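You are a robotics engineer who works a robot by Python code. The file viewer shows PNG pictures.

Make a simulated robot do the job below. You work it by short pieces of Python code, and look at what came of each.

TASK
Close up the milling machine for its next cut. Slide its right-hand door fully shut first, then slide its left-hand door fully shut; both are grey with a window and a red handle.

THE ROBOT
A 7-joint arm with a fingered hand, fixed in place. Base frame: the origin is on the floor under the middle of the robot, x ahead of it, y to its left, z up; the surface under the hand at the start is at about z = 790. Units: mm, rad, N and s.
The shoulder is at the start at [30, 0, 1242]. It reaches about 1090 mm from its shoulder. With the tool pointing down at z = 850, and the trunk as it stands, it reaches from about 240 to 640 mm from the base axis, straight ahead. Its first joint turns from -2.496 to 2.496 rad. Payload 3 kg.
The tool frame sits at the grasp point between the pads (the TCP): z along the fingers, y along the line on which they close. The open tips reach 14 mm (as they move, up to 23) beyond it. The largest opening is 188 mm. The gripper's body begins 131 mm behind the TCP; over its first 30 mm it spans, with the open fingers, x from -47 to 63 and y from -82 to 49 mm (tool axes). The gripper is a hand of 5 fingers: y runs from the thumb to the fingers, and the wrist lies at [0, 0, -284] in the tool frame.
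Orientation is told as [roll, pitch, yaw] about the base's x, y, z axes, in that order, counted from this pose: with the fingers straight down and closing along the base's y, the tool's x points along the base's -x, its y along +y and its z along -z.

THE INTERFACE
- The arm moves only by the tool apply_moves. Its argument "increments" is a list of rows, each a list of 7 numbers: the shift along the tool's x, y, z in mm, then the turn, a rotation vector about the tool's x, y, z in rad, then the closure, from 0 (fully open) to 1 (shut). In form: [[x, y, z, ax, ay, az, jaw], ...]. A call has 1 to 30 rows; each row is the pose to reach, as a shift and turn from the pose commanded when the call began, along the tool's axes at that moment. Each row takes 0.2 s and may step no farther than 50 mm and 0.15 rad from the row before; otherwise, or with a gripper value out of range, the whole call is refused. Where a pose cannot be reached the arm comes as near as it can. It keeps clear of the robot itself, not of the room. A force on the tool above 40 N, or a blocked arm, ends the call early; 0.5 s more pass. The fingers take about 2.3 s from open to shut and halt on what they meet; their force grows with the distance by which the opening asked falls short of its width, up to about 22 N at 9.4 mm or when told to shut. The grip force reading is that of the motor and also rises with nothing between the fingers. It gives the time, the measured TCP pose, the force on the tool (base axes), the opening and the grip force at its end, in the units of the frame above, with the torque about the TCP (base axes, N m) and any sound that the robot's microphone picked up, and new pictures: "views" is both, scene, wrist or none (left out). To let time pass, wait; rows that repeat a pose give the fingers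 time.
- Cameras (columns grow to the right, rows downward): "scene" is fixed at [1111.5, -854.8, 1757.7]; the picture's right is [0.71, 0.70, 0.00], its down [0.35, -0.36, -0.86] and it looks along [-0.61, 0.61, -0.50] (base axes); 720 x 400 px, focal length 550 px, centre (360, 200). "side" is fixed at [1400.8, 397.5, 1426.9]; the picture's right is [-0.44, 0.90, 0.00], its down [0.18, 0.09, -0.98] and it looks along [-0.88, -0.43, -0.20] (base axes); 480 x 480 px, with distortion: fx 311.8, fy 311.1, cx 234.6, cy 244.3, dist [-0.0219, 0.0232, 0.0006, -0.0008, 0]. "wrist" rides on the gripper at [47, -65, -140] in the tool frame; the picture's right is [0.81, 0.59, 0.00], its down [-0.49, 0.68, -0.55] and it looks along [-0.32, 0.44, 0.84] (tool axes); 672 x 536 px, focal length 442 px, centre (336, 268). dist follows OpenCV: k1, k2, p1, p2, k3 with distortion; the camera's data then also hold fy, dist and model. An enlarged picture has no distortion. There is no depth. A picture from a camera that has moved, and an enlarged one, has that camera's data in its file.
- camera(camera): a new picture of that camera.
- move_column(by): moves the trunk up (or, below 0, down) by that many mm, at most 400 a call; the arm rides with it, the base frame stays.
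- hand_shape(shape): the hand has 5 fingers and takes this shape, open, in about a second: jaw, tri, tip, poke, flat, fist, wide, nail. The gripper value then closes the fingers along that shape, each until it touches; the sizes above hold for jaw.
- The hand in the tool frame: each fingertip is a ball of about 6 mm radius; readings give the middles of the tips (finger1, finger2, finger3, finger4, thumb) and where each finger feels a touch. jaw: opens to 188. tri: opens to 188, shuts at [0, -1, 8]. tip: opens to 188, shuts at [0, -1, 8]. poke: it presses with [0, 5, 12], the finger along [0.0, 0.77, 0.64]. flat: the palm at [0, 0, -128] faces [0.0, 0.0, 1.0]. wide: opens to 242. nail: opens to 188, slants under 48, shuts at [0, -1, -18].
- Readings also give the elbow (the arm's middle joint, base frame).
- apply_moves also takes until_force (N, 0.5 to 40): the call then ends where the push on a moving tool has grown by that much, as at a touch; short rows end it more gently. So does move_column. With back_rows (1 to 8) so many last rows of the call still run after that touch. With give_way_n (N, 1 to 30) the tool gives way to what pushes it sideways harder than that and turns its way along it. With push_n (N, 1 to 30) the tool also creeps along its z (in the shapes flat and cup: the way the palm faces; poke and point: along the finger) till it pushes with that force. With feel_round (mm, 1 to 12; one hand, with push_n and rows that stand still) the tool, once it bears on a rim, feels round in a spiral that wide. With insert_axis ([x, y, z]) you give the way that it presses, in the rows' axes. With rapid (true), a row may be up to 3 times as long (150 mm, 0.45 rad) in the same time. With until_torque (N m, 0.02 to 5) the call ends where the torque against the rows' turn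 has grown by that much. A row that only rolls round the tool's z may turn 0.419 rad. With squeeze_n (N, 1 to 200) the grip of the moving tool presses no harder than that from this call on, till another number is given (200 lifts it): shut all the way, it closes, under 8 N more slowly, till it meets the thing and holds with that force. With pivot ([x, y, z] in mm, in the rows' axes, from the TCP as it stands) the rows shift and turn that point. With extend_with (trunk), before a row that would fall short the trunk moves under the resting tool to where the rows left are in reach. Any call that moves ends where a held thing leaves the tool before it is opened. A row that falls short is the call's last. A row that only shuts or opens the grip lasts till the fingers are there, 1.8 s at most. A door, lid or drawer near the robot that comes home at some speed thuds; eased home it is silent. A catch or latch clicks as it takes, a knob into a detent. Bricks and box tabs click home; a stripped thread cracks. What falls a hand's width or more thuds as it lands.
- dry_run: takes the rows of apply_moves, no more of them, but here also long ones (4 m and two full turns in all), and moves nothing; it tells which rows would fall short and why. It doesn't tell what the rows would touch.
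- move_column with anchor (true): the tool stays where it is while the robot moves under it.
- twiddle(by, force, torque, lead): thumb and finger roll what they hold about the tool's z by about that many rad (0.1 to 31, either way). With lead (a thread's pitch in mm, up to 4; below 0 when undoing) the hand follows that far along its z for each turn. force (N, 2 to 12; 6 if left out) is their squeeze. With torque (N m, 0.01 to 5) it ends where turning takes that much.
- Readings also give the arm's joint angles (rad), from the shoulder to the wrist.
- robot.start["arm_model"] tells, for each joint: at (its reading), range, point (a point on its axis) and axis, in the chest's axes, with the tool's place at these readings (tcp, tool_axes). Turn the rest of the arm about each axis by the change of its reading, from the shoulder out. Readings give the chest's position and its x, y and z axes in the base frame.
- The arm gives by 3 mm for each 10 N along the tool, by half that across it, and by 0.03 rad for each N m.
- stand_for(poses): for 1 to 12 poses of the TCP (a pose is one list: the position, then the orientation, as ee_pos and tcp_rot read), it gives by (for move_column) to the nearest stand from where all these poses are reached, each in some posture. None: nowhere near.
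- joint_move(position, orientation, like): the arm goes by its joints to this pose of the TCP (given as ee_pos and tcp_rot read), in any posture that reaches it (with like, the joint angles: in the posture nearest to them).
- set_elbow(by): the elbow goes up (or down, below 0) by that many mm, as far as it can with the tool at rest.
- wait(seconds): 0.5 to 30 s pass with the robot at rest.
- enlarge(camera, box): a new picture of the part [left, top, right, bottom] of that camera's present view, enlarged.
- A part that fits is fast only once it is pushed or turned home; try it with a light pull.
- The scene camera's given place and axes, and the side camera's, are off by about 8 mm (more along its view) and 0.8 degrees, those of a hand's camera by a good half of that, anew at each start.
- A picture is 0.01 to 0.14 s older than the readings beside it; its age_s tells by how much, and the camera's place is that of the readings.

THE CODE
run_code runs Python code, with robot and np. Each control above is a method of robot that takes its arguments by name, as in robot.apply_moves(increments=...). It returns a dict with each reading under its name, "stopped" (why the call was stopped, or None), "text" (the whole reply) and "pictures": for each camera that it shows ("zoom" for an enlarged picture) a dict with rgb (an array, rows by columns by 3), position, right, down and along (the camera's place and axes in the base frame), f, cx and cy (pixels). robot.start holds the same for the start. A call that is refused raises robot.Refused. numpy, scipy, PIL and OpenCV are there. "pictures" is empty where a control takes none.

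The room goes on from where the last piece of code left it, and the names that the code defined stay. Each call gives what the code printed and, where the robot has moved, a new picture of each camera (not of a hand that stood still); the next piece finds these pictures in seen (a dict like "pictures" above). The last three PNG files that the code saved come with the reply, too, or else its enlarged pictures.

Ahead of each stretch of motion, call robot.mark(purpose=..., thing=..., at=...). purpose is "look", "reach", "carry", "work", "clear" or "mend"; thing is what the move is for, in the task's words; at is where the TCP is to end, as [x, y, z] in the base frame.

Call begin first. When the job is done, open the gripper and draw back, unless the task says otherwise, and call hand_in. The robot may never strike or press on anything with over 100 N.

Request:
begin()

```text
The code runs in /workdir/runs/start0.
clock: 0.0
ee_pos: [370.3, -439.4, 1180.7]
tcp_rot: [0.0, 0.001, -0.001]
ft_force: [0.1, 0.3, 0.7]
wrist_torque: [-0.03, 0.0, -0.01]
finger_gap: 187.9
grasp_force: 0.0
shape: jaw
fingertips: [[95.3, -31.1, 8.4], [59.2, 81.0, 7.0], [-59.3, 81.1, 8.2], [-94.6, -31.7, 8.2], [0.1, -100.5, 7.9]]
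joint angles: [0.796, 0.3, 0.087, 0.223, -0.11, 0.447, -2.478]
elbow: [255.1, -291.6, 1582.5]
trunk travel left (down, up): [-350.0, 140.0]
chest position: [0.0, -0.1, 1327.3]
chest axes: [[1.0, 0.0, 0.0], [0.0, 1.0, 0.0], [0.0, 0.0, 1.0]]
at 0 s; pictures: scene, wrist, side
```

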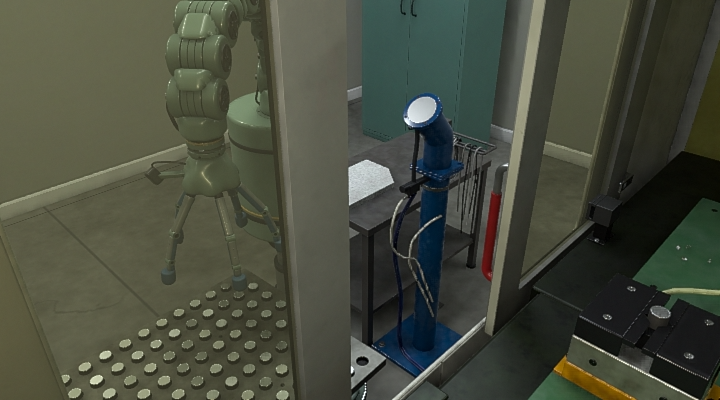

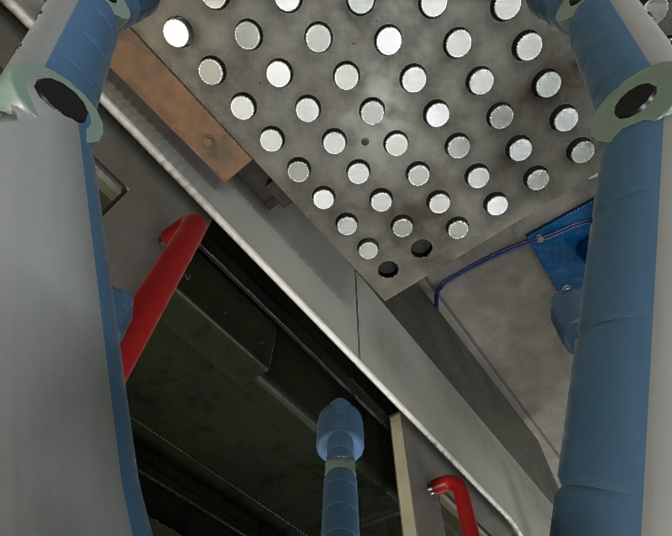

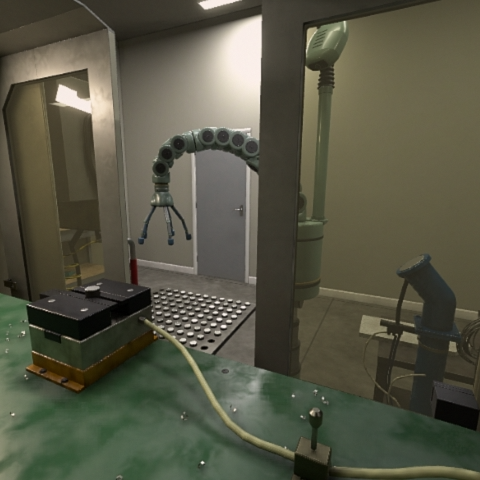

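```python
import numpy as np, cv2
from PIL import Image
st=robot.start
print(st.keys())
print(st['arm_model'])
for k,p in st['pictures'].items():
    print(k,{a:b for a,b in p.items() if a!='rgb'})
for k,p in st['pictures'].items():
    im=Image.fromarray(p['rgb']); im=im.resize((im.width*2,im.height*2),Image.LANCZOS); im.save(k+'0.png')
```

```text
dict_keys(['stopped', 'text', 'clock', 'ee_pos', 'tcp_rot', 'ft_force', 'wrist_torque', 'finger_gap', 'grasp_force', 'shape', 'fingertips', 'joint angles', 'elbow', 'trunk travel left (down, up)', 'chest position', 'chest axes', 'pictures', 'arm_model'])
{'at': [0.79552, 0.30107, 0.08762, 0.22358, -0.11083, 0.44593, -2.47819], 'range': [[-2.46091, 2.46091], [-0.41888, 0.64577], [-0.62832, 0.62832], [-0.29671, 0.64577], [-2.86234, 2.86234], [-0.68068, 0.68068], [-3.00197, 3.00197]], 'point': [[30.0, 0.0, -85.0], [66.6, -37.4, 107.8], [129.3, -108.9, 182.7], [255.3, -292.7, 257.3], [291.6, -339.2, 243.3], [370.5, -440.2, 137.6], [370.5, -440.2, 77.6]], 'axis': [[0.0, 0.0, -1.0], [2.1428, 2.0996, 0.0], [0.8666, -0.8844, -1.5706], [3.1964, 2.3657, 0.4314], [0.5988, -0.767, -0.2305], [2.3649, 1.8459, 0.0009], [0.0004, 0.0, -1.0]], 'slides': [False, False, False, False, False, False, False], 'tcp': [370.6, -440.2, -146.3], 'tool_axes': [[-1.0, 0.0007, -0.0004], [0.0007, 1.0, 0.0], [0.0004, 0.0, -1.0]]}
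scene {'position': array([1111.5, -854.8, 1757.7]), 'right': array([0.7108, 0.7034, 0.    ]), 'down': array([ 0.353 , -0.3567, -0.865 ]), 'along': array([-0.6085,  0.6148, -0.5018]), 'f': 549.5, 'cx': 360.0, 'cy': 200.0, 'age_s': 0.041}
wrist {'position': array([ 322.8, -505.1, 1320.9]), 'right': array([-8.085e-01,  5.885e-01,  1.000e-04]), 'down': array([0.4937, 0.6782, 0.5443]), 'along': array([ 0.3202,  0.44  , -0.8389]), 'f': 442.1, 'cx': 336.0, 'cy': 268.0, 'age_s': 0.024}
side {'position': array([1400.8,  397.5, 1426.9]), 'right': array([-0.4436,  0.8962,  0.    ]), 'down': array([ 0.1804,  0.0893, -0.9795]), 'along': array([-0.8779, -0.4346, -0.2012]), 'f': 311.8, 'cx': 234.6, 'cy': 244.3, 'fy': 311.1, 'dist': array([-0.0219,  0.0232,  0.0006, -0.0008,  0.    ]), 'model': 'radial', 'age_s': 0.026}
at 0 s; pictures: scene0.png, wrist0.png, side0.png
```

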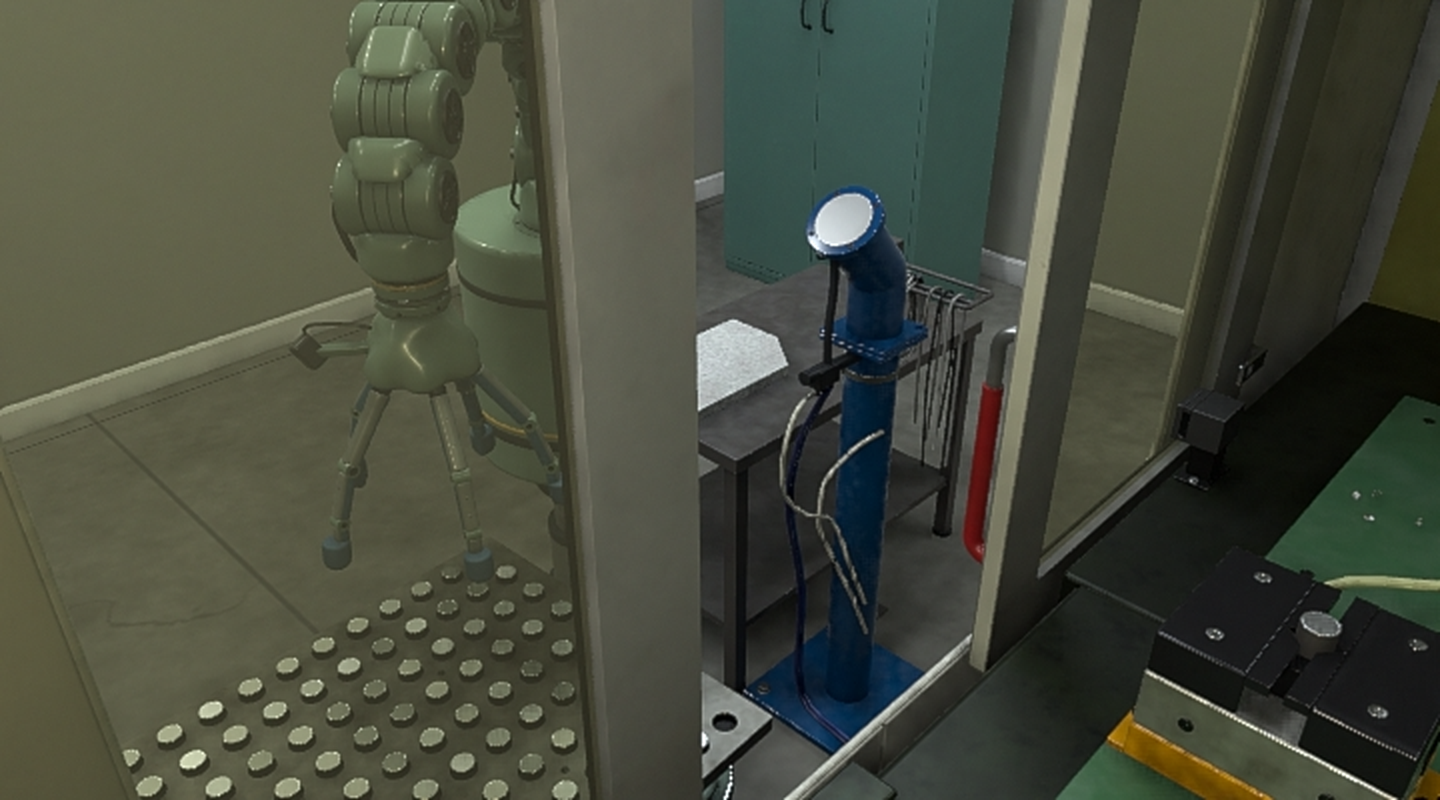

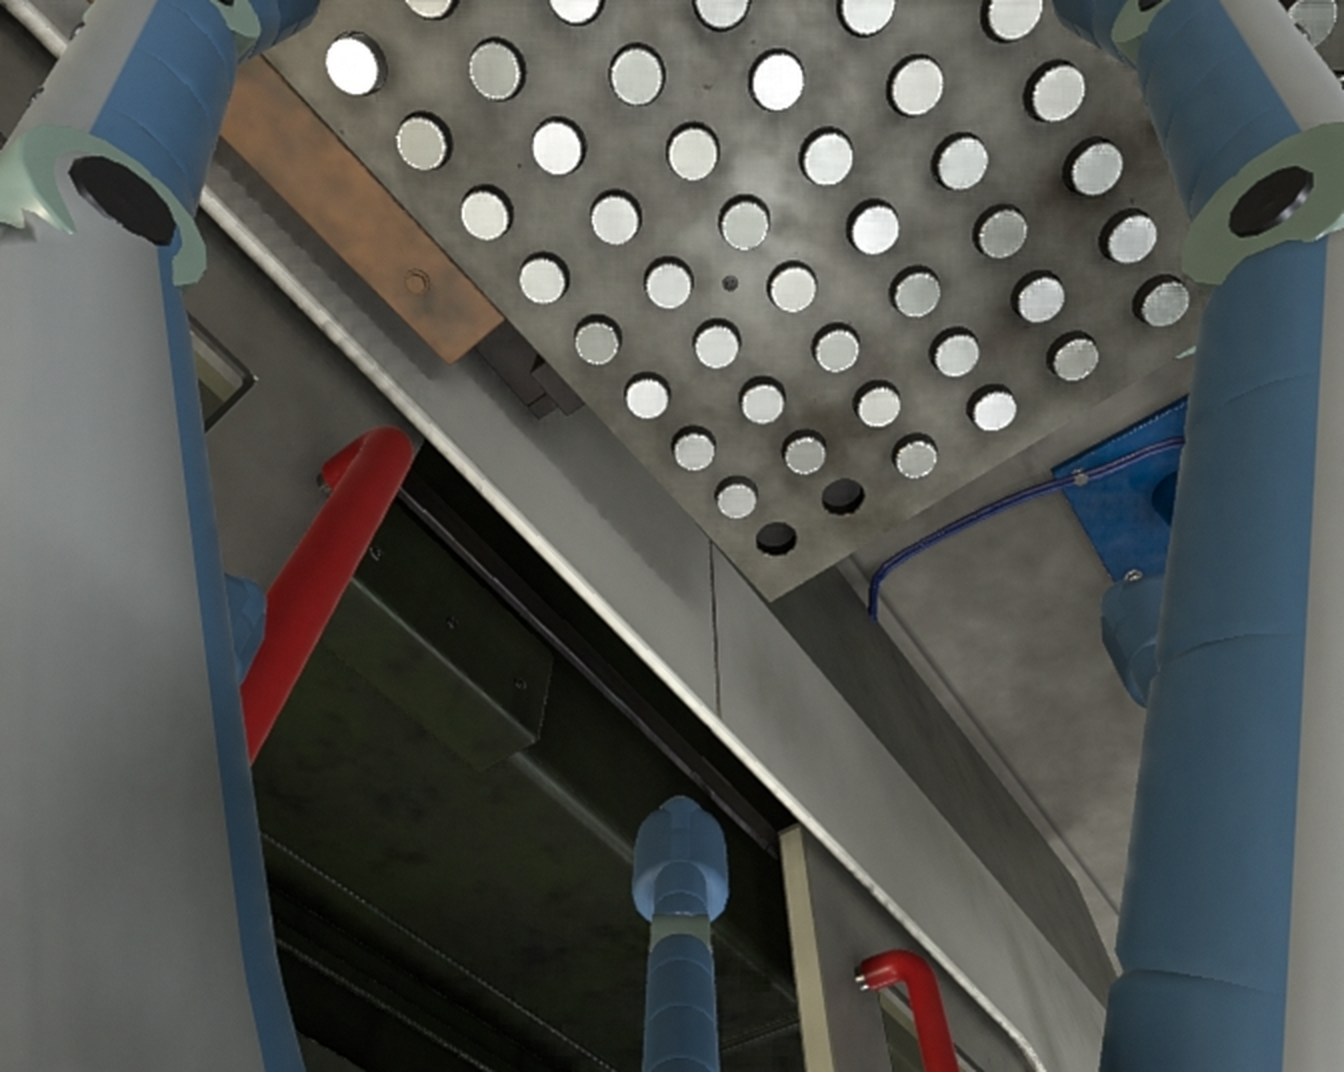

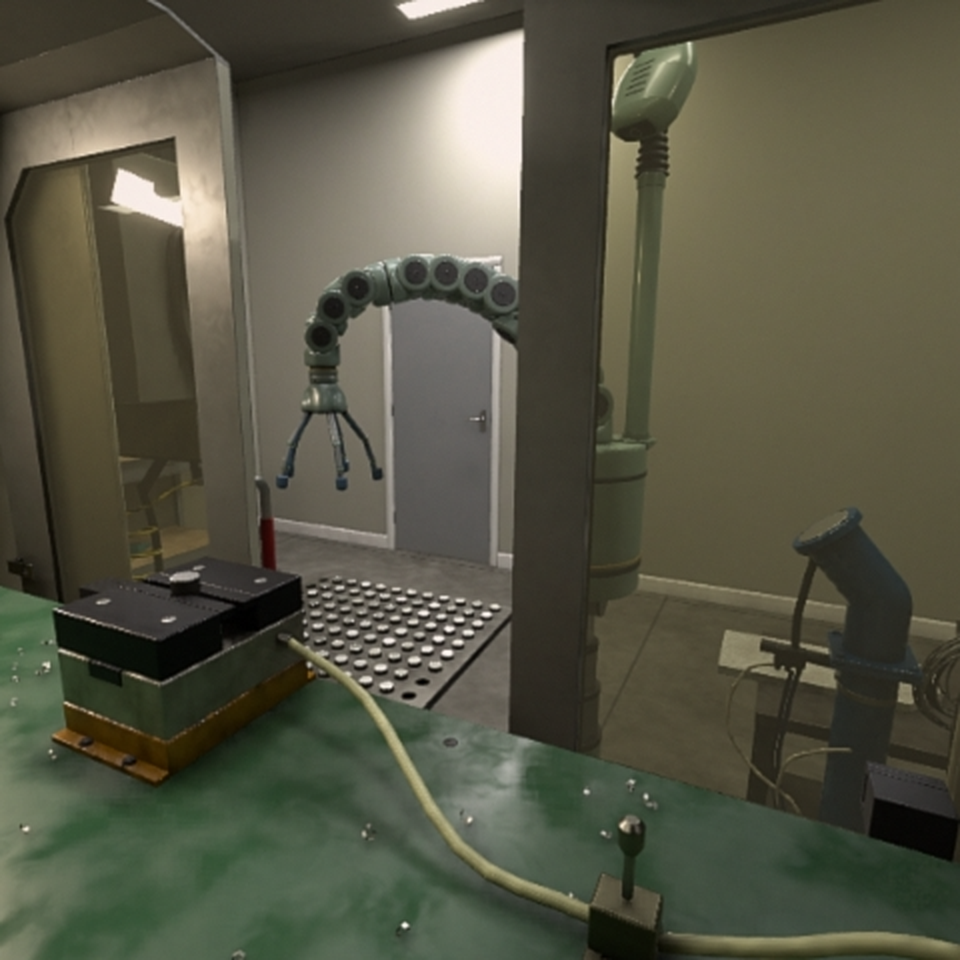

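```python
Z={}
def zoom(cam,box,name):
    r=robot.enlarge(camera=cam,box=box); p=r['pictures']['zoom']; Z[name]=p
    Image.fromarray(p['rgb']).save(name+'.png'); print(name,p['rgb'].shape,{a:b for a,b in p.items() if a!='rgb'}); return p
zoom('scene',[440,140,560,360],'a')
zoom('side',[100,210,180,310],'b')
zoom('wrist',[90,170,270,400],'c')
```

```text
a (400, 720, 3) {'position': array([1111.5, -854.8, 1757.7]), 'right': array([0.7108, 0.7034, 0.    ]), 'down': array([ 0.353 , -0.3567, -0.865 ]), 'along': array([-0.6085,  0.6148, -0.5018]), 'f': 999.1, 'cx': 105.5, 'cy': 109.1, 'age_s': 0.041}
b (480, 480, 3) {'position': array([1400.8,  397.5, 1426.9]), 'right': array([-0.4436,  0.8962,  0.    ]), 'down': array([ 0.1804,  0.0893, -0.9795]), 'along': array([-0.8779, -0.4346, -0.2012]), 'f': 1489.8, 'cx': 692.9, 'cy': 164.8, 'age_s': 0.026}
c (536, 672, 3) {'position': array([ 322.8, -505.1, 1320.9]), 'right': array([-8.085e-01,  5.885e-01,  1.000e-04]), 'down': array([0.4937, 0.6782, 0.5443]), 'along': array([ 0.3202,  0.44  , -0.8389]), 'f': 1030.2, 'cx': 699.5, 'cy': 228.4, 'age_s': 0.024}
at 0 s; pictures: a.png, b.png, c.png
```

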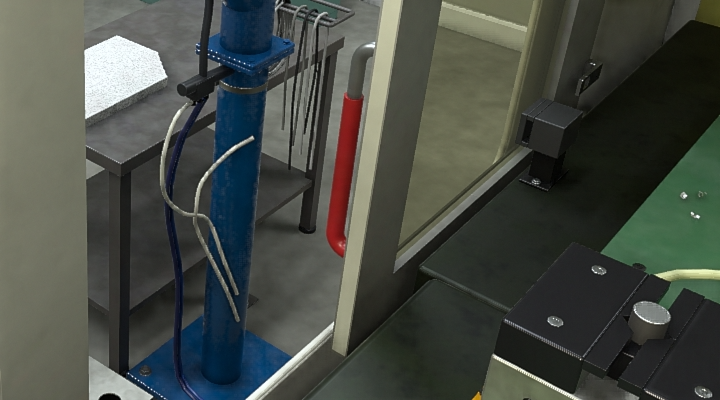

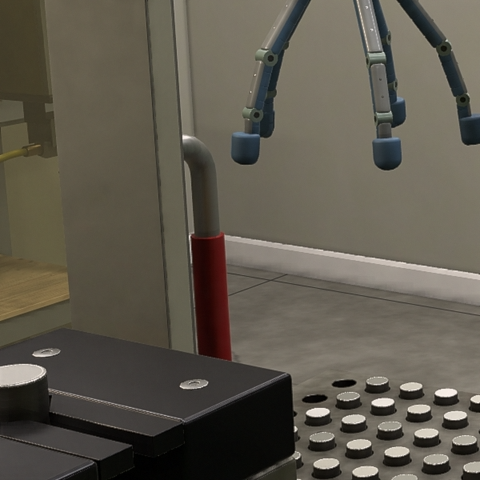

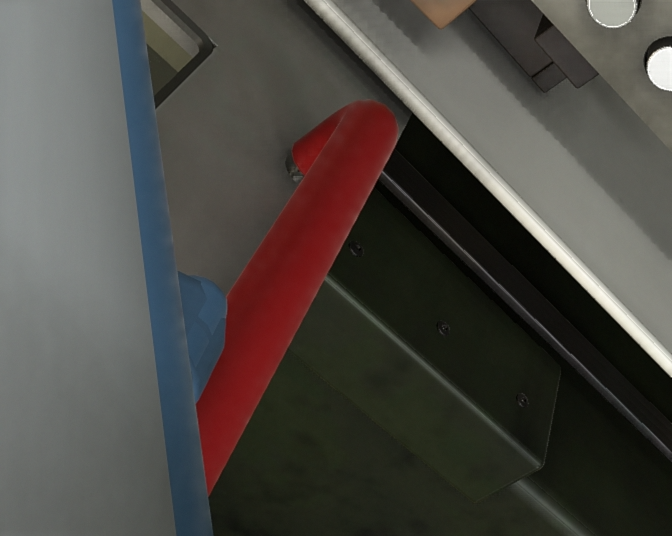

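```python
zoom('wrist',[370,390,530,536],'d')
zoom('scene',[340,260,540,400],'e')
zoom('side',[0,0,240,330],'f')
```

```text
d (536, 672, 3) {'position': array([ 322.8, -505.1, 1320.9]), 'right': array([-8.085e-01,  5.885e-01,  1.000e-04]), 'down': array([0.4937, 0.6782, 0.5443]), 'along': array([ 0.3202,  0.44  , -0.8389]), 'f': 1622.9, 'cx': -82.5, 'cy': -447.9, 'age_s': 0.024}
e (400, 720, 3) {'position': array([1111.5, -854.8, 1757.7]), 'right': array([0.7108, 0.7034, 0.    ]), 'down': array([ 0.353 , -0.3567, -0.865 ]), 'along': array([-0.6085,  0.6148, -0.5018]), 'f': 1570.0, 'cx': 131.4, 'cy': -171.4, 'age_s': 0.041}
f (480, 480, 3) {'position': array([1400.8,  397.5, 1426.9]), 'right': array([-0.4436,  0.8962,  0.    ]), 'down': array([ 0.1804,  0.0893, -0.9795]), 'along': array([-0.8779, -0.4346, -0.2012]), 'f': 450.2, 'cx': 357.5, 'cy': 355.6, 'age_s': 0.026}
at 0 s; pictures: d.png, e.png, f.png
```

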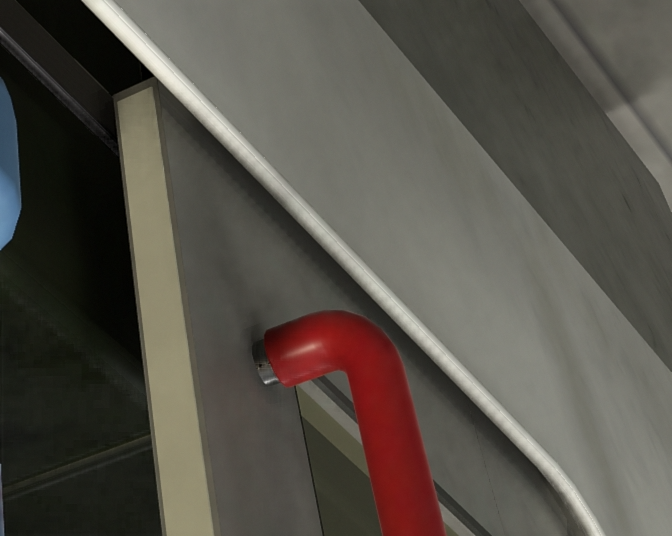

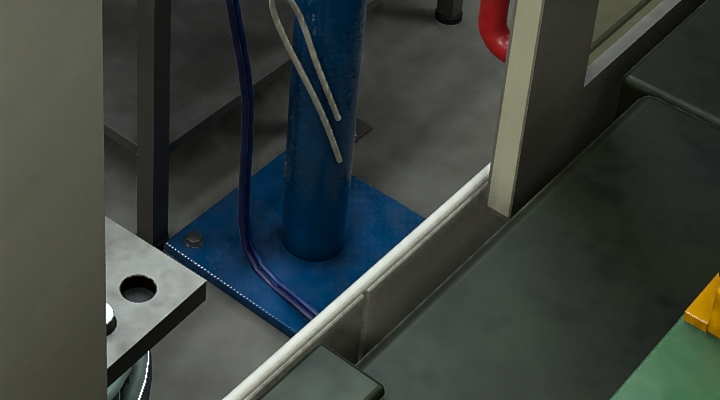

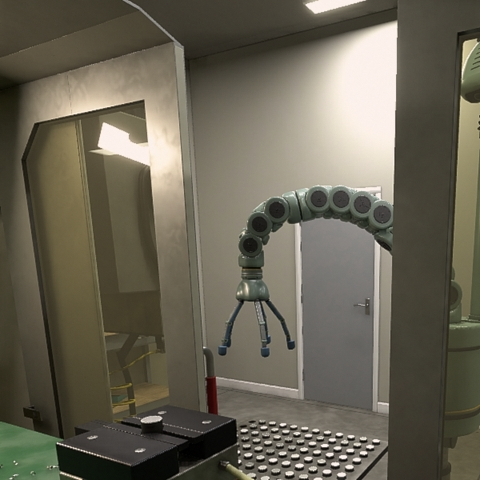

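```python
P=st['pictures']
def ray(p,u,v):
    if 'dist' in p:
        K=np.array([[p['f'],0,p['cx']],[0,p['fy'],p['cy']],[0,0,1]])
        x,y=cv2.undistortPoints(np.array([[[u,v]]],float),K,np.array(p['dist']))[0,0]
    else:
        x=(u-p['cx'])/p['f']; y=(v-p['cy'])/p['f']
    d=np.array(p['along'])+x*np.array(p['right'])+y*np.array(p['down'])
    return np.array(p['position'],float),d/np.linalg.norm(d)
def tri(*rs):
    A=np.zeros((3,3));b=np.zeros(3)
    for o,d in rs:
        M=np.eye(3)-np.outer(d,d);A+=M;b+=M@o
    X=np.linalg.solve(A,b)
    return X.round(1),[round(float(np.linalg.norm(np.cross(X-o,d))),1) for o,d in rs]
def onp(r,ax,val):
    o,d=r; return (o+d*(val-o[ax])/d[ax]).round(1)
def proj(p,X):
    v=np.array(X,float)-p['position']; z=v@p['along']
    x=(v@p['right'])/z;y=(v@p['down'])/z
    if 'dist' in p:
        k1,k2,p1,p2,k3=p['dist'];r2=x*x+y*y;s=1+k1*r2+k2*r2*r2
        x,y=x*s+2*p1*x*y+p2*(r2+2*x*x),y*s+p1*(r2+2*y*y)+2*p2*x*y
        return np.array([p['cx']+p['f']*x,p['cy']+p['fy']*y])
    return np.array([p['cx']+p['f']*x,p['cy']+p['f']*y])
print('left door lower corner outer',tri(ray(Z['d'],154,79),ray(Z['e'],487,206)))
print('left door lower corner inner',tri(ray(Z['d'],114,96),ray(Z['e'],510,218)))
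print('left handle bend',tri(ray(Z['d'],365,345),ray(Z['a'],337,240)))
print('plate corner',tri(ray(P['wrist'],386,300.5),ray(Z['e'],206,281),ray(P['side'],214,353)))
print('hole',tri(ray(P['wrist'],388,269),ray(Z['e'],138,289),ray(P['side'],204.5,348)))
print('seam',tri(ray(P['wrist'],360,360),ray(Z['e'],366,290)))
# fingertips
tips=np.array(st['fingertips']);R0=np.diag([-1,1,-1]);T=np.array(st['ee_pos'])+tips@R0.T
for t in T: print(t,proj(P['scene'],t)*2,proj(Z['b'],t),proj(P['wrist'],t)*2)
```

```text
left door lower corner outer (array([614.1,  91. , 787.3]), [3.3, 3.3])
left door lower corner inner (array([637. ,  91.2, 787.6]), [2.5, 2.5])
left handle bend (array([563.1, 154.2, 912.7]), [3.1, 3.1])
plate corner (array([ 495.7, -142. ,  792.3]), [4.5, 10.2, 7.4])
hole (array([ 466.8, -191.5,  791.5]), [8.1, 5.8, 2.8])
seam (array([599.3, -61.3, 789. ]), [4.2, 4.2])
[ 275.  -470.5 1172.3] [377.01710421 478.27803459] [400.05347392 131.96502988] [1090.70697663  -39.01236006]
[ 311.1 -358.4 1173.7] [497.46557046 446.1287393 ] [476.53183875 146.87659151] [1131.53477239  601.22639486]
[ 429.6 -358.3 1172.5] [573.16525109 495.81014623] [394.85639621 172.64315092] [672.11547397 819.19158632]
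[ 464.9 -471.1 1172.5] [494.11917166 567.98286866] [260.04119387 168.11543697] [218.3446441  595.46889743]
[ 370.2 -539.9 1172.8] [362.23290624 554.54990914] [274.43964834 142.13622962] [252.95335048 -39.73840129]
at 0 s; pictures: none, as the robot has not moved
```

```python
W=P['wrist']
for uv in [(102.5,100),(200,196),(300,295),(400,398),(500,506)]:
    print('rail',onp(ray(W,*uv),2,790))
print('rail d',onp(ray(Z['d'],100,5),2,790),onp(ray(Z['d'],540,460),2,790))
print('rail e',onp(ray(Z['e'],235,398),2,790),onp(ray(Z['e'],488,172),2,790))
print('right door corner',onp(ray(Z['c'],411,115),2,788))
def plane(p,a,b):
    o,d1=ray(p,*a);_,d2=ray(p,*b);n=np.cross(d1,d2);return o,n/np.linalg.norm(n)
def hit(r,pl):
    o,d=r;return (o+d*((pl[0]-o)@pl[1])/(d@pl[1])).round(1)
pl=plane(Z['b'],(208,238),(214,355))
for uv in [(371,130),(318,225),(270,312),(225,395)]: print('R handle',hit(ray(Z['c'],*uv),pl))
print('R base',onp(ray(Z['c'],294,165),0,614))
for uv in [(208,237),(190,148)]: print('R side',onp(ray(Z['b'],*uv),0,563 if uv[1]>200 else 585))
for uv in [(353,97),(362,55),(337,238)]: print('L scene',onp(ray(Z['a'],*uv),0,563))
print('L base',onp(ray(Z['d'],262,362),0,614))
print('L',onp(ray(Z['d'],412,530),0,563),onp(ray(Z['d'],376,370),0,563))
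print('R edge scene inner',onp(ray(P['scene'],348,150),0,637),onp(ray(P['scene'],350,350),0,637))
print('R edge side',onp(ray(Z['b'],160,150),0,637),onp(ray(Z['b'],182,150),0,614))
print('L edge side',onp(ray(P['side'],257,280),0,637))
from scipy.spatial.transform import Rotation as Rot
def Rof(rpy): return Rot.from_euler('xyz',rpy).as_matrix()@R0
for th in [90,75,60,45]:
    rp=[0,-np.radians(th),0]
    for z in [1000,1060]:
        poses=[[563,y,z]+rp for y in (-440,-280,-125,0,154)]
        try: print(th,z,robot.stand_for(poses=poses)['text'])
        except Exception as e: print(th,z,e)
```

```text
rail [ 606.9 -570.4  790. ]
rail [ 602.4 -420.1  790. ]
rail [ 597.  -219.4  790. ]
rail [595.2  61.6 790. ]
rail [601.  490.3 790. ]
rail d [606.5  32.3 790. ] [607.2 533.3 790. ]
rail e [ 597.  -223.7  790. ] [593.6 120.7 790. ]
right door corner [ 614.7 -386.2  788. ]
R handle [ 598.9 -407.5  857.5]
R handle [ 596.9 -407.6  947.9]
R handle [ 595.9 -407.3 1009.7]
R handle [ 595.5 -406.7 1055.8]
R base [ 614.  -425.3  903.1]
R side [ 563.  -437.1 1139.5]
R side [ 585.  -427.2 1214.5]
L scene [ 563.   141.7 1140.6]
L scene [ 563.   149.1 1197.1]
L scene [563.  153.  912.9]
L base [614.  161.  902.7]
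L [563.  159.9 990.4] [563.  163.5 922.8]
R edge scene inner [ 637.  -397.8 1451.7] [ 637.  -398.8 1090.9]
R edge side [ 637.  -403.4 1224.1] [ 614.  -405.8 1219.8]
L edge side [ 637.    88.3 1157.5]
90 1000 by: -100.0
90 1060 by: 0.0
75 1000 by: 0.0
75 1060 by: 100.0
60 1000 by: 0.0
60 1060 by: 100.0
45 1000 by: 0.0
45 1060 by: 0.0
at 0 s; pictures: scene, wrist, side
```

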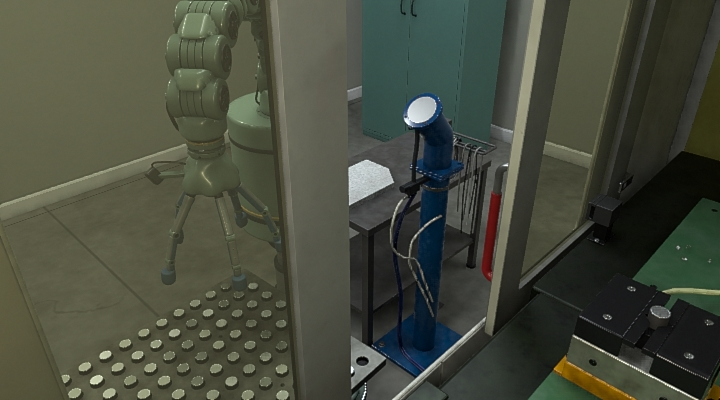

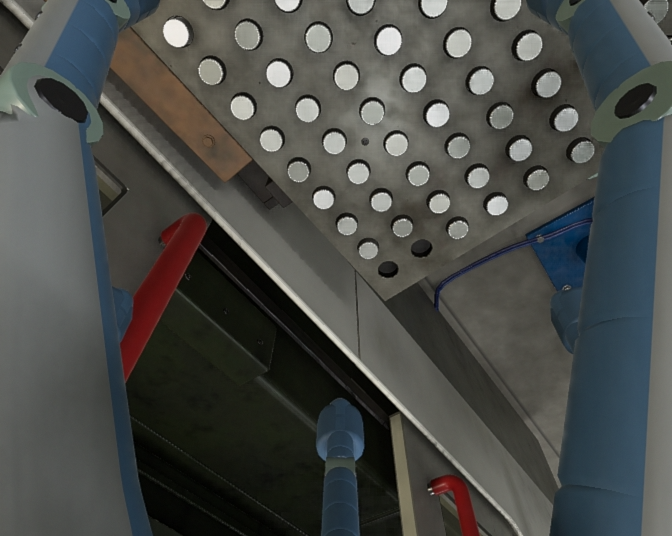

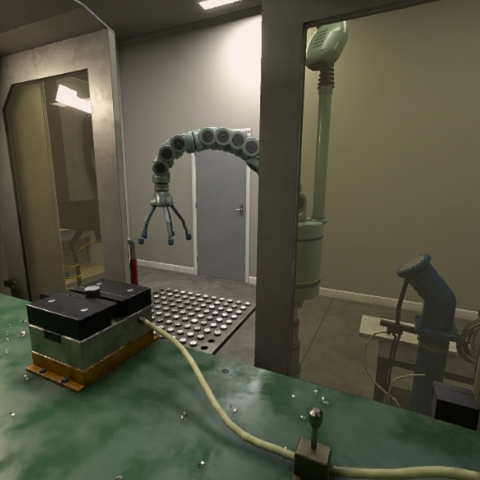

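```python
for uv in [(371,130),(318,225),(270,312),(225,395)]: print('R handle',onp(ray(Z['c'],*uv),0,563))
print('rail far right',onp(ray(W,10,10),2,790))
print('post',tri(ray(P['scene'],422,110),ray(P['side'],413,265)))
cmd={'p':np.array(st['ee_pos'],float),'R':Rof(st['tcp_rot'])}
def rel(p,R,j,base=None):
    b=base or cmd
    return list(b['R'].T@(np.array(p,float)-b['p']))+list(Rot.from_matrix(b['R'].T@R).as_rotvec())+[j]
def Rt(th,yaw=0): return Rof([0,-np.radians(th),np.radians(yaw)])
for th,z in [(90,1060),(80,1040),(75,1030),(70,1030),(60,1030)]:
    R=Rt(th);a=R[:,2]
    pts=[np.array([563,-430,z])-a*90,[563,-430,z],[563,-330,z],[563,-230,z],[563,-125,z],[563,-60,z],[490,-110,z],[490,20,z],[490,157,z],[563,157,z],[563,80,z],[563,0,z],[563,-60,z],[480,0,z]]
    r=robot.dry_run(increments=[rel(p,R,0.5) for p in pts]);print(th,z,r['text'])
zoom('scene',[520,100,720,300],'g');zoom('side',[280,240,480,440],'h');zoom('side',[0,200,120,320],'i')
```

```text
R handle [ 563.  -420.2  917.8]
R handle [ 563.  -419.7  994.1]
R handle [ 563.  -419.1 1047.1]
R handle [ 563.  -418.5 1087.4]
rail far right [ 611.2 -684.   790. ]
post (array([  54.4,  502.5, 1107.5]), [0.7, 0.7])
90 1060 would fall short: row 1, 2, 3, 4, 5, 6, 7, 8, 9, 10, 11, 12, 13, 14 (row 1: joint 3, 7 at its end (1 is at the shoulder); short by 92.0 mm and 0.908 rad; no clear posture reaches the last pose from here; it does with the tool turned by [0.0, 0.0, -0.262] rad about the base axes; with extend_with the robot looks for a place from which the rows are in reach)
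fingertips at the last pose, as now bent (base frame): [[488.0, -32.0, 965.0], [488.0, 80.0, 1001.0], [488.0, 80.0, 1119.0], [488.0, -32.0, 1155.0], [488.0, -101.0, 1060.0]]
80 1040 would fall short: row 1, 2, 3, 4, 5, 6, 7, 8, 9, 10, 11, 12, 13, 14 (row 1: joint 3, 7 at its end (1 is at the shoulder); short by 88.0 mm and 0.75 rad; no clear posture reaches the last pose from here; it does with the tool turned by [-0.052, 0.0, -0.262] rad about the base axes; with extend_with the robot looks for a place from which the rows are in reach)
fingertips at the last pose, as now bent (base frame): [[472.0, -32.0, 945.0], [478.0, 80.0, 980.0], [498.0, 80.0, 1097.0], [505.0, -32.0, 1132.0], [488.0, -101.0, 1038.0]]
75 1030 would fall short: row 1, 2, 3, 4, 5, 6, 7, 8, 9, 10, 11, 12, 13, 14 (row 1: joint 3, 7 at its end (1 is at the shoulder); short by 85.0 mm and 0.663 rad; no clear posture reaches the last pose from here; it does with the tool turned by [-0.07, 0.0, -0.244] rad about the base axes; with extend_with the robot looks for a place from which the rows are in reach)
fingertips at the last pose, as now bent (base frame): [[464.0, -32.0, 936.0], [473.0, 80.0, 971.0], [503.0, 80.0, 1085.0], [513.0, -32.0, 1120.0], [488.0, -101.0, 1028.0]]
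70 1030 would fall short: row 1, 2, 3, 4, 5, 6, 7, 8, 9, 10, 11, 12, 13, 14 (row 1: joint 3, 7 at its end (1 is at the shoulder); short by 78.0 mm and 0.593 rad; no clear posture reaches the last pose from here; it does with the tool turned by [-0.087, 0.0, -0.244] rad about the base axes; with extend_with the robot looks for a place from which the rows are in reach)
fingertips at the last pose, as now bent (base frame): [[455.0, -32.0, 938.0], [468.0, 80.0, 972.0], [508.0, 80.0, 1083.0], [520.0, -32.0, 1116.0], [488.0, -101.0, 1027.0]]
60 1030 would fall short: row 1, 2, 3, 4, 5, 7, 8, 9, 10, 11, 12, 13, 14 (row 1: joint 3, 7 at its end (1 is at the shoulder); short by 61.0 mm and 0.401 rad; the last pose is in reach with the trunk moved by 100.0 mm; with extend_with the robot looks for a place from which the rows are in reach)
fingertips at the last pose, as now bent (base frame): [[440.0, -32.0, 944.0], [458.0, 80.0, 975.0], [517.0, 80.0, 1077.0], [535.0, -32.0, 1108.0], [487.0, -101.0, 1026.0]]
g (400, 720, 3) {'position': array([1111.5, -854.8, 1757.7]), 'right': array([0.7108, 0.7034, 0.    ]), 'down': array([ 0.353 , -0.3567, -0.865 ]), 'along': array([-0.6085,  0.6148, -0.5018]), 'f': 1099.0, 'cx': 0.0, 'cy': 200.0, 'age_s': 0.041}
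h (480, 480, 3) {'position': array([1400.8,  397.5, 1426.9]), 'right': array([-0.4436,  0.8962,  0.    ]), 'down': array([ 0.1804,  0.0893, -0.9795]), 'along': array([-0.8779, -0.4346, -0.2012]), 'f': 742.5, 'cx': -108.2, 'cy': 10.7, 'age_s': 0.026}
i (480, 480, 3) {'position': array([1400.8,  397.5, 1426.9]), 'right': array([-0.4436,  0.8962,  0.    ]), 'down': array([ 0.1804,  0.0893, -0.9795]), 'along': array([-0.8779, -0.4346, -0.2012]), 'f': 1239.4, 'cx': 935.7, 'cy': 177.4, 'age_s': 0.026}
at 0 s; pictures: scene, wrist, side, g.png, h.png, i.png
```

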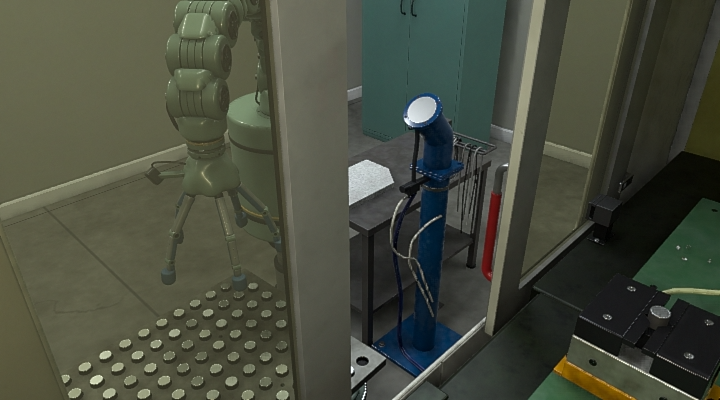

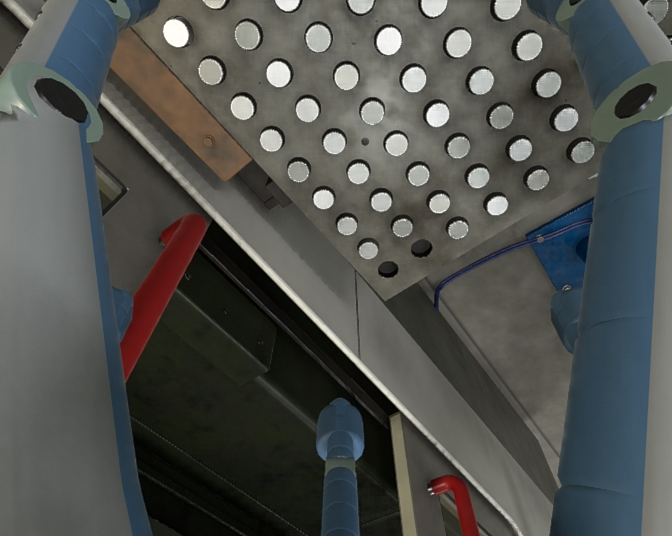

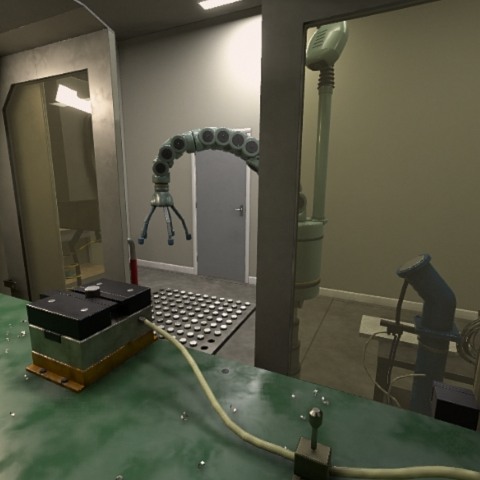

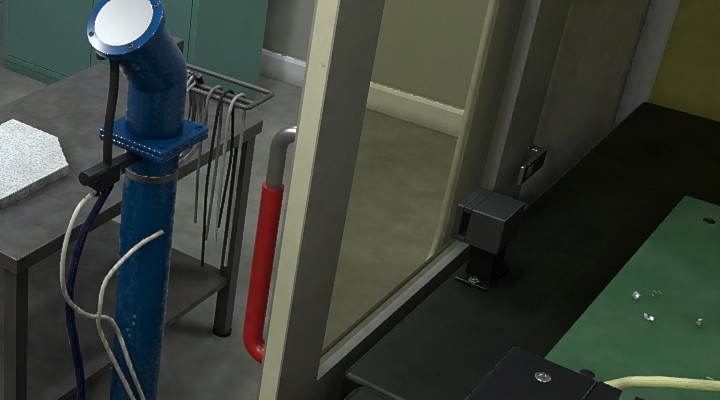

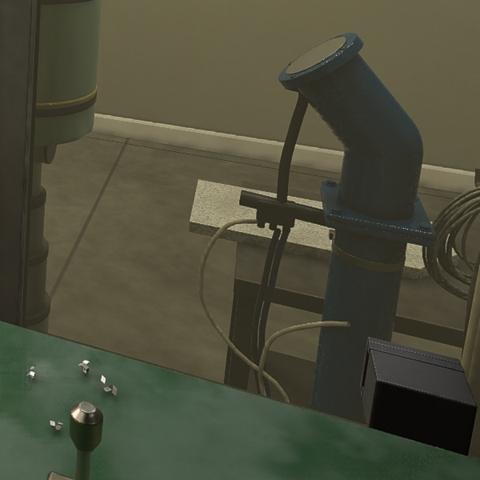

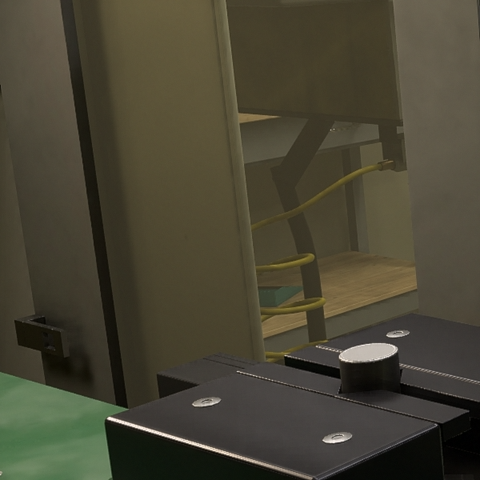

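```python
from scipy.optimize import least_squares
am=st['arm_model'];lim=np.array(am['range']);q0=np.array(am['at'])
def rx(a):c,s=np.cos(a),np.sin(a);return np.array([[1,0,0],[0,c,-s],[0,s,c]])
def ry(a):c,s=np.cos(a),np.sin(a);return np.array([[c,0,s],[0,1,0],[-s,0,c]])
def rz(a):c,s=np.cos(a),np.sin(a);return np.array([[c,-s,0],[s,c,0],[0,0,1]])
L=60.6
def fk(q,ch=1327.3,full=False,Rtool=None):
    p=np.array([30,0,ch]);R=rz(-q[0]);pts=[p.copy()];key=[];ax=[]
    for n,f,a in [(3,ry,q[1]),(2,rx,q[2]),(4,ry,q[3])]:
        for i in range(n):
            R=R@f(a)
            if i==n-1:key.append(p.copy());ax.append(R[:,1 if f is ry else 0])
            p=p+R[:,2]*L;pts.append(p.copy())
    key.append(p.copy());ax.append(R[:,2]);R=R@rz(q[4]);p=p+R[:,2]*L5;pts.append(p.copy())
    for i in range(3):
        R=R@ry(q[5])
        if i==2:key.append(p.copy());ax.append(R[:,1])
        p=p+R[:,2]*(L if i<2 else 284);pts.append(p.copy())
    R=R@rz(q[6])@RT
    return (p,R,np.array(pts),key,ax) if full else (p,R)
RT=np.eye(3);L5=60.6
p,R,pts,key,ax=fk(q0,0,True)
print(np.round(key,1));print(np.array(am['point'])[1:6]);print(np.round(ax,3));print(p,am['tcp']);print(R.round(3))
```

```text
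[[  66.6  -37.4  107.8]
 [ 129.3 -108.9  182.7]
 [ 255.2 -292.7  257.2]
 [ 291.5 -339.1  243.2]
 [ 372.9 -443.4  136.5]]
[[  66.6  -37.4  107.8]
 [ 129.3 -108.9  182.7]
 [ 255.3 -292.7  257.3]
 [ 291.6 -339.2  243.3]
 [ 370.5 -440.2  137.6]]
[[ 0.714  0.7    0.   ]
 [ 0.433 -0.442 -0.785]
 [ 0.799  0.591  0.108]
 [ 0.599 -0.767 -0.231]
 [ 0.788  0.615  0.   ]]
[ 373.04051172 -443.37944359 -147.46999955] [370.6, -440.2, -146.3]
[[-0.001 -1.     0.   ]
 [-1.     0.001  0.   ]
 [-0.    -0.    -1.   ]]
at 0 s; pictures: none, as the robot has not moved
```

```python
L5=56.5;RT=np.eye(3);p,R=fk(q0,0);RT=np.round(R.T@np.array(am['tool_axes']).T);print(RT,p)
mid=lim.mean(1);half=(lim[:,1]-lim[:,0])/2
def ik(p,R,qi,ch=1327.3,w=0.0,wq=0.02):
    def res(q):
        a,B=fk(q,ch);return np.r_[(a-p)/10,Rot.from_matrix(B@R.T).as_rotvec()*30,w*((q-mid)/half)**3,wq*(q-qi)]
    s=least_squares(res,np.clip(qi,lim[:,0]+1e-4,lim[:,1]-1e-4),bounds=(lim[:,0],lim[:,1]),max_nfev=60)
    a,B=fk(s.x,ch);return s.x,np.linalg.norm(a-p),np.linalg.norm(Rot.from_matrix(B@R.T).as_rotvec())
rng=np.random.default_rng(0)
def sols(p,R,ch=1327.3,n=10):
    out=[]
    for i in range(n):
        q,e,er=ik(np.array(p,float),R,mid+half*rng.uniform(-.8,.8,7),ch,w=0.1,wq=0)
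        if e<1.5 and er<.01 and not any(np.abs(q-o).max()<.1 for o in out): out.append(q)
    return out
np.set_printoptions(precision=2,suppress=True,linewidth=160)
import time;t=time.time()
for th in [75,55]:
  for flip in [0,1]:
    for y in [-425,-110,0,157]:
        R=Rt(th)@rz(np.pi*flip)
        print(th,flip,y,*sols([563,y,1060],R,n=8))
print(time.time()-t)
```

```text
[[-0. -1.  0.]
 [ 1. -0. -0.]
 [ 0.  0.  1.]] [ 370.58554266 -440.23489129 -146.52399864]
75 0 -425 [ 0.73  0.51  0.34  0.3  -1.54 -0.41 -1.16] [ 0.86  0.5   0.24  0.32 -1.46 -0.41 -1.21] [ 0.99  0.5   0.14  0.33 -1.37 -0.4  -1.24] [ 1.1   0.5   0.04  0.33 -1.29 -0.4  -1.26]
75 0 -110 [ 0.38  0.48 -0.59  0.65  0.78 -0.65 -0.83] [ 0.54  0.47  0.36  0.61 -1.1  -0.5  -2.3 ] [0.53 0.47 0.41 0.6  1.98 0.48 0.82] [ 0.38  0.48 -0.59  0.65 -2.36  0.65  2.32]
75 0 0 [-0.18  0.51 -0.5   0.65  1.09 -0.57 -0.67] [ 0.18  0.51  0.49  0.65 -1.09 -0.57 -2.47] [0.18 0.51 0.5  0.65 2.05 0.57 0.67]
75 0 157 [-0.63  0.46 -0.37  0.58  1.17 -0.46 -0.95] [-0.67  0.44  0.54  0.62  2.79  0.66  1.1 ] [-0.7   0.45 -0.18  0.59 -2.19  0.52  2.1 ] [-0.62  0.46 -0.39  0.58 -1.95  0.45  2.2 ] [-0.7   0.43  0.39  0.62 -0.   -0.67 -1.77] [-0.75  0.44  0.19  0.6   0.42 -0.63 -1.43]
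75 1 -425 [ 1.3   0.5  -0.12  0.33 -1.15 -0.39  1.89] [ 0.84  0.5   0.26  0.32 -1.48 -0.41  1.94] [ 1.13  0.5   0.02  0.33 -1.26 -0.4   1.88] [ 0.79  0.5   0.3   0.31  1.63  0.41 -1.18]
75 1 -110 [ 0.53  0.47  0.4   0.6   2.    0.49 -2.32] [ 0.38  0.48 -0.59  0.65 -2.36  0.65 -0.82] [ 0.39  0.47 -0.47  0.65  0.55 -0.68  2.14] [ 0.54  0.47  0.39  0.61 -1.13 -0.49  0.83] [ 0.38  0.48 -0.58  0.65  0.77 -0.65  2.31]
75 1 0 [-0.18  0.51 -0.5   0.65 -2.05  0.57 -0.67] [-0.18  0.51 -0.49  0.65  1.09 -0.57  2.47] [ 0.18  0.51  0.5   0.65 -1.09 -0.57  0.67] [ 0.18  0.51  0.5   0.65  2.05  0.57 -2.47]
75 1 157 [-0.63  0.46 -0.35  0.58  1.15 -0.47  2.19] [-0.67  0.44  0.53  0.62  2.81  0.66 -2.03] [-0.73  0.43  0.27  0.61  0.26 -0.65  1.59]
55 0 -425 [0.77 0.41 0.25 0.33 1.39 0.25 2.25] [ 0.85  0.41  0.18  0.34 -1.66 -0.26 -0.92] [ 1.27  0.41 -0.21  0.34 -1.26 -0.27 -0.9 ] [ 0.71  0.42  0.31  0.32 -1.83 -0.25 -0.86]
55 0 -110 [ 0.42  0.31 -0.1   0.64 -0.28 -0.44 -1.55] [0.45 0.33 0.35 0.63 2.57 0.35 0.85] [ 0.44  0.32  0.07  0.63 -0.42 -0.41 -1.83]
55 0 0
55 0 157 [-0.55  0.33 -0.28  0.6   0.66 -0.32 -1.02] [-0.55  0.33 -0.27  0.6  -2.48  0.32  2.1 ] [-0.58  0.32  0.03  0.61 -2.66  0.4   1.68]
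55 1 -425 [ 0.85  0.41  0.18  0.34 -1.66 -0.26  2.22] [ 0.78  0.41  0.25  0.33  1.39  0.25 -0.89] [ 0.71  0.42  0.3   0.33 -1.82 -0.25  2.28] [ 0.6   0.42  0.39  0.31  1.2   0.26 -0.8 ]
55 1 -110 [ 0.45  0.33  0.26  0.63 -0.53 -0.37  1.01] [ 0.42  0.31 -0.06  0.64 -0.31 -0.44  1.53] [ 0.43  0.32  0.02  0.63 -0.38 -0.42  1.4 ]
55 1 0
55 1 157 [-0.57  0.32 -0.09  0.61  0.57 -0.37  1.85] [-0.58  0.32  0.15  0.61  0.39 -0.43  1.5 ] [-0.58  0.32 -0.02  0.61  0.52 -0.39  1.75]
20.556129217147827
at 0 s; pictures: none, as the robot has not moved
```

```python
from scipy.optimize import minimize
def best(p,R,qi,ch):
    def eq(x):
        a,B=fk(x[:7],ch);return np.r_[(a-p)/300,Rot.from_matrix(B@R.T).as_rotvec()]
    def ineq(x): return np.r_[x[:7]-lim[:,0]-x[7],lim[:,1]-x[:7]-x[7]]
    s=minimize(lambda x:-x[7],np.r_[qi,0],jac=lambda x:np.r_[np.zeros(7),-1],constraints=[{'type':'eq','fun':eq},{'type':'ineq','fun':ineq}],method='SLSQP',options={'maxiter':40,'ftol':1e-5})
    return (s.x[7] if np.abs(eq(s.x)).max()<2e-3 else -9),s.x[:7]
t=time.time()
for th in [90,80,70,60]:
    for dz in [-150,-200,-270,-340,-400,-470]:
        R=Rt(th);o=[]
        for (x,y) in [(563,-425),(563,-110),(563,0),(563,157),(520,-110),(520,0),(520,157)]:
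            s=-1 if y<=0 else 1
            m,q=best(np.array([x,y,1327.3+dz]),R,np.array([-y/300,.45,-s*.3,.6,s*1.0,-.5,-1.57+s*.5]),1327.3)
            o.append(m)
        print(th,dz,np.array(o)*100)
print(time.time()-t)
```

```text
90 -150 [18.9   0.68 -3.51  3.97 -1.59 -5.11  1.14]
90 -200 [13.58  5.99  1.72  8.78  3.71 -0.15  6.55]
90 -270 [ 5.49  7.35 -0.32  8.44  5.29 -1.61  7.18]
90 -340 [  -4.34    0.36   -3.8     1.22   -1.19 -900.     -0.02]
90 -400 [-900.     -6.13   -6.91   -5.81   -7.55   -9.4    -6.73]
90 -470 [-900.    -15.49  -15.56  -15.56  -16.26  -16.75  -15.89]
80 -150 [ 24.11  -3.72  -8.54  -0.53  -6.54 -11.26  -3.33]
80 -200 [19.33  0.2  -4.29  3.63 -2.39 -6.48  0.54]
80 -270 [11.87  7.51  3.17 10.3   5.15  0.79  7.98]
80 -340 [3.52 6.88 3.14 7.99 5.13 0.7  6.89]
80 -400 [-5.32  0.68 -1.1   1.09 -0.95 -4.18  0.  ]
80 -470 [-900.     -7.61   -7.85   -7.42   -8.73   -9.32   -8.11]
70 -150 [ 27.58  -5.01  -8.89  -1.84  -8.8  -13.81  -5.28]
70 -200 [ 24.04  -2.67  -6.85   0.48  -6.05 -11.21  -2.76]
70 -270 [17.2   3.02 -1.76  6.29 -0.43 -4.89  2.88]
70 -340 [ 9.6  10.1   6.02 12.8   7.41  2.96 10.21]
70 -400 [2.17 7.68 6.53 7.85 6.19 3.92 7.05]
70 -470 [-9.46 -0.68 -0.92 -0.46 -1.87 -2.41 -1.23]
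60 -150 [ 28.71  -3.2   -6.27  -0.34  -7.55 -11.28  -4.31]
60 -200 [ 27.92  -2.22  -5.39   0.68  -6.4  -10.28  -3.18]
60 -270 [21.41  1.02 -2.41  4.5  -2.84 -6.91  0.26]
60 -340 [14.34  7.29  3.13 10.23  3.35 -1.39  6.61]
60 -400 [ 7.6  13.13  9.69 13.57  9.88  5.81 12.61]
60 -470 [-1.78  5.68  5.5   5.77  4.76  4.24  5.2 ]
13.103310585021973
at 0 s; pictures: none, as the robot has not moved
```

```python
Rg=Rt(75);ag=Rg[:,2];zg=1005
pre=np.array([563,-425,zg])-ag*95
qs=np.array(st['joint angles'])
qpre,e,er=ik(pre,Rg,np.array([1.0,.45,.1,.35,-1.2,-.4,-1.2]),w=0.05);print(pre,qpre,e,er)
tipsT=np.array([[145,-47,-15],[-145,-47,-15],[62,86,8],[-62,86,8],[0,-106,8],[47,-65,-140]])
path=[]
for s in np.linspace(0,1,13):
    q=qs+(qpre-qs)*s;p,R=fk(q);T=p+tipsT@R.T;path.append((p,R))
    print(round(s,2),p,R[:,2],'maxx',T[:,0].max().round(),'minz',T[:,2].min().round(),'dbar',np.hypot(T[:,0]-563,T[:,1]+425).min().round())
rows=[rel(p,R,0.5) for p,R in path[1:]]
pts=[[563,-425,zg],[563,-330,zg],[563,-230,zg],[563,-160,zg],[563,-100,zg],[515,-100,zg+13],[515,0,zg+13],[515,157,zg+13],[563,157,zg],[563,80,zg],[563,0,zg],[563,-30,zg],[510,-30,zg+14]]
print(robot.dry_run(increments=rows)['text'])
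print(robot.dry_run(increments=rows+[rel(p,Rg,.5) for p in pts])['text'])
```

```text
[ 471.24 -425.   1029.59] [ 1.24  0.51  0.1   0.35 -1.49 -0.43 -1.37] 0.00038824297090474453 1.8653877586916636e-06
0.0 [ 371.05 -440.52 1183.05] [ 0. -0. -1.] maxx 516.0 minz 1175.0 dbar 78.0
0.08 [ 351.68 -510.34 1154.65] [-0.01 -0.17 -0.99] maxx 492.0 minz 1132.0 dbar 143.0
0.17 [ 335.84 -572.17 1133.3 ] [-0.01 -0.31 -0.95] maxx 474.0 minz 1097.0 dbar 173.0
0.25 [ 327.15 -623.65 1116.34] [ 0.02 -0.44 -0.9 ] maxx 463.0 minz 1067.0 dbar 210.0
0.33 [ 327.65 -662.58 1100.94] [ 0.07 -0.54 -0.84] maxx 462.0 minz 1040.0 dbar 238.0
0.42 [ 337.64 -686.96 1084.78] [ 0.16 -0.6  -0.78] maxx 469.0 minz 1015.0 dbar 250.0
0.5 [ 355.84 -695.06 1066.74] [ 0.28 -0.62 -0.73] maxx 481.0 minz 989.0 dbar 244.0
0.58 [ 379.76 -685.79 1047.27] [ 0.41 -0.6  -0.69] maxx 496.0 minz 965.0 dbar 219.0
0.67 [ 406.17 -659.   1028.4 ] [ 0.55 -0.53 -0.64] maxx 509.0 minz 943.0 dbar 178.0
0.75 [ 431.61 -615.92 1013.44] [ 0.69 -0.43 -0.59] maxx 517.0 minz 928.0 dbar 126.0
0.83 [ 452.75 -559.36 1006.35] [ 0.81 -0.3  -0.51] maxx 518.0 minz 915.0 dbar 72.0
0.92 [ 466.73 -493.79 1010.86] [ 0.9  -0.15 -0.4 ] maxx 511.0 minz 895.0 dbar 61.0
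1.0 [ 471.24 -425.   1029.59] [ 0.97 -0.   -0.26] maxx 495.0 minz 893.0 dbar 83.0
every row is in reach
fingertips at the last pose, as now bent (base frame): [[455.0, -457.0, 936.0], [464.0, -345.0, 970.0], [495.0, -345.0, 1084.0], [504.0, -457.0, 1119.0], [479.0, -526.0, 1027.0]]
would fall short: row 20 (row 20: joint 3, 4, 6 at its end (1 is at the shoulder); short by 80.0 mm and 0.017 rad; another posture of the arm reaches the last pose; with extend_with the robot looks for a place from which the rows are in reach)
fingertips at the last pose, as now bent (base frame): [[494.0, -62.0, 925.0], [503.0, 50.0, 960.0], [533.0, 50.0, 1074.0], [543.0, -62.0, 1109.0], [518.0, -131.0, 1017.0]]
at 0 s; pictures: scene, wrist, side
```

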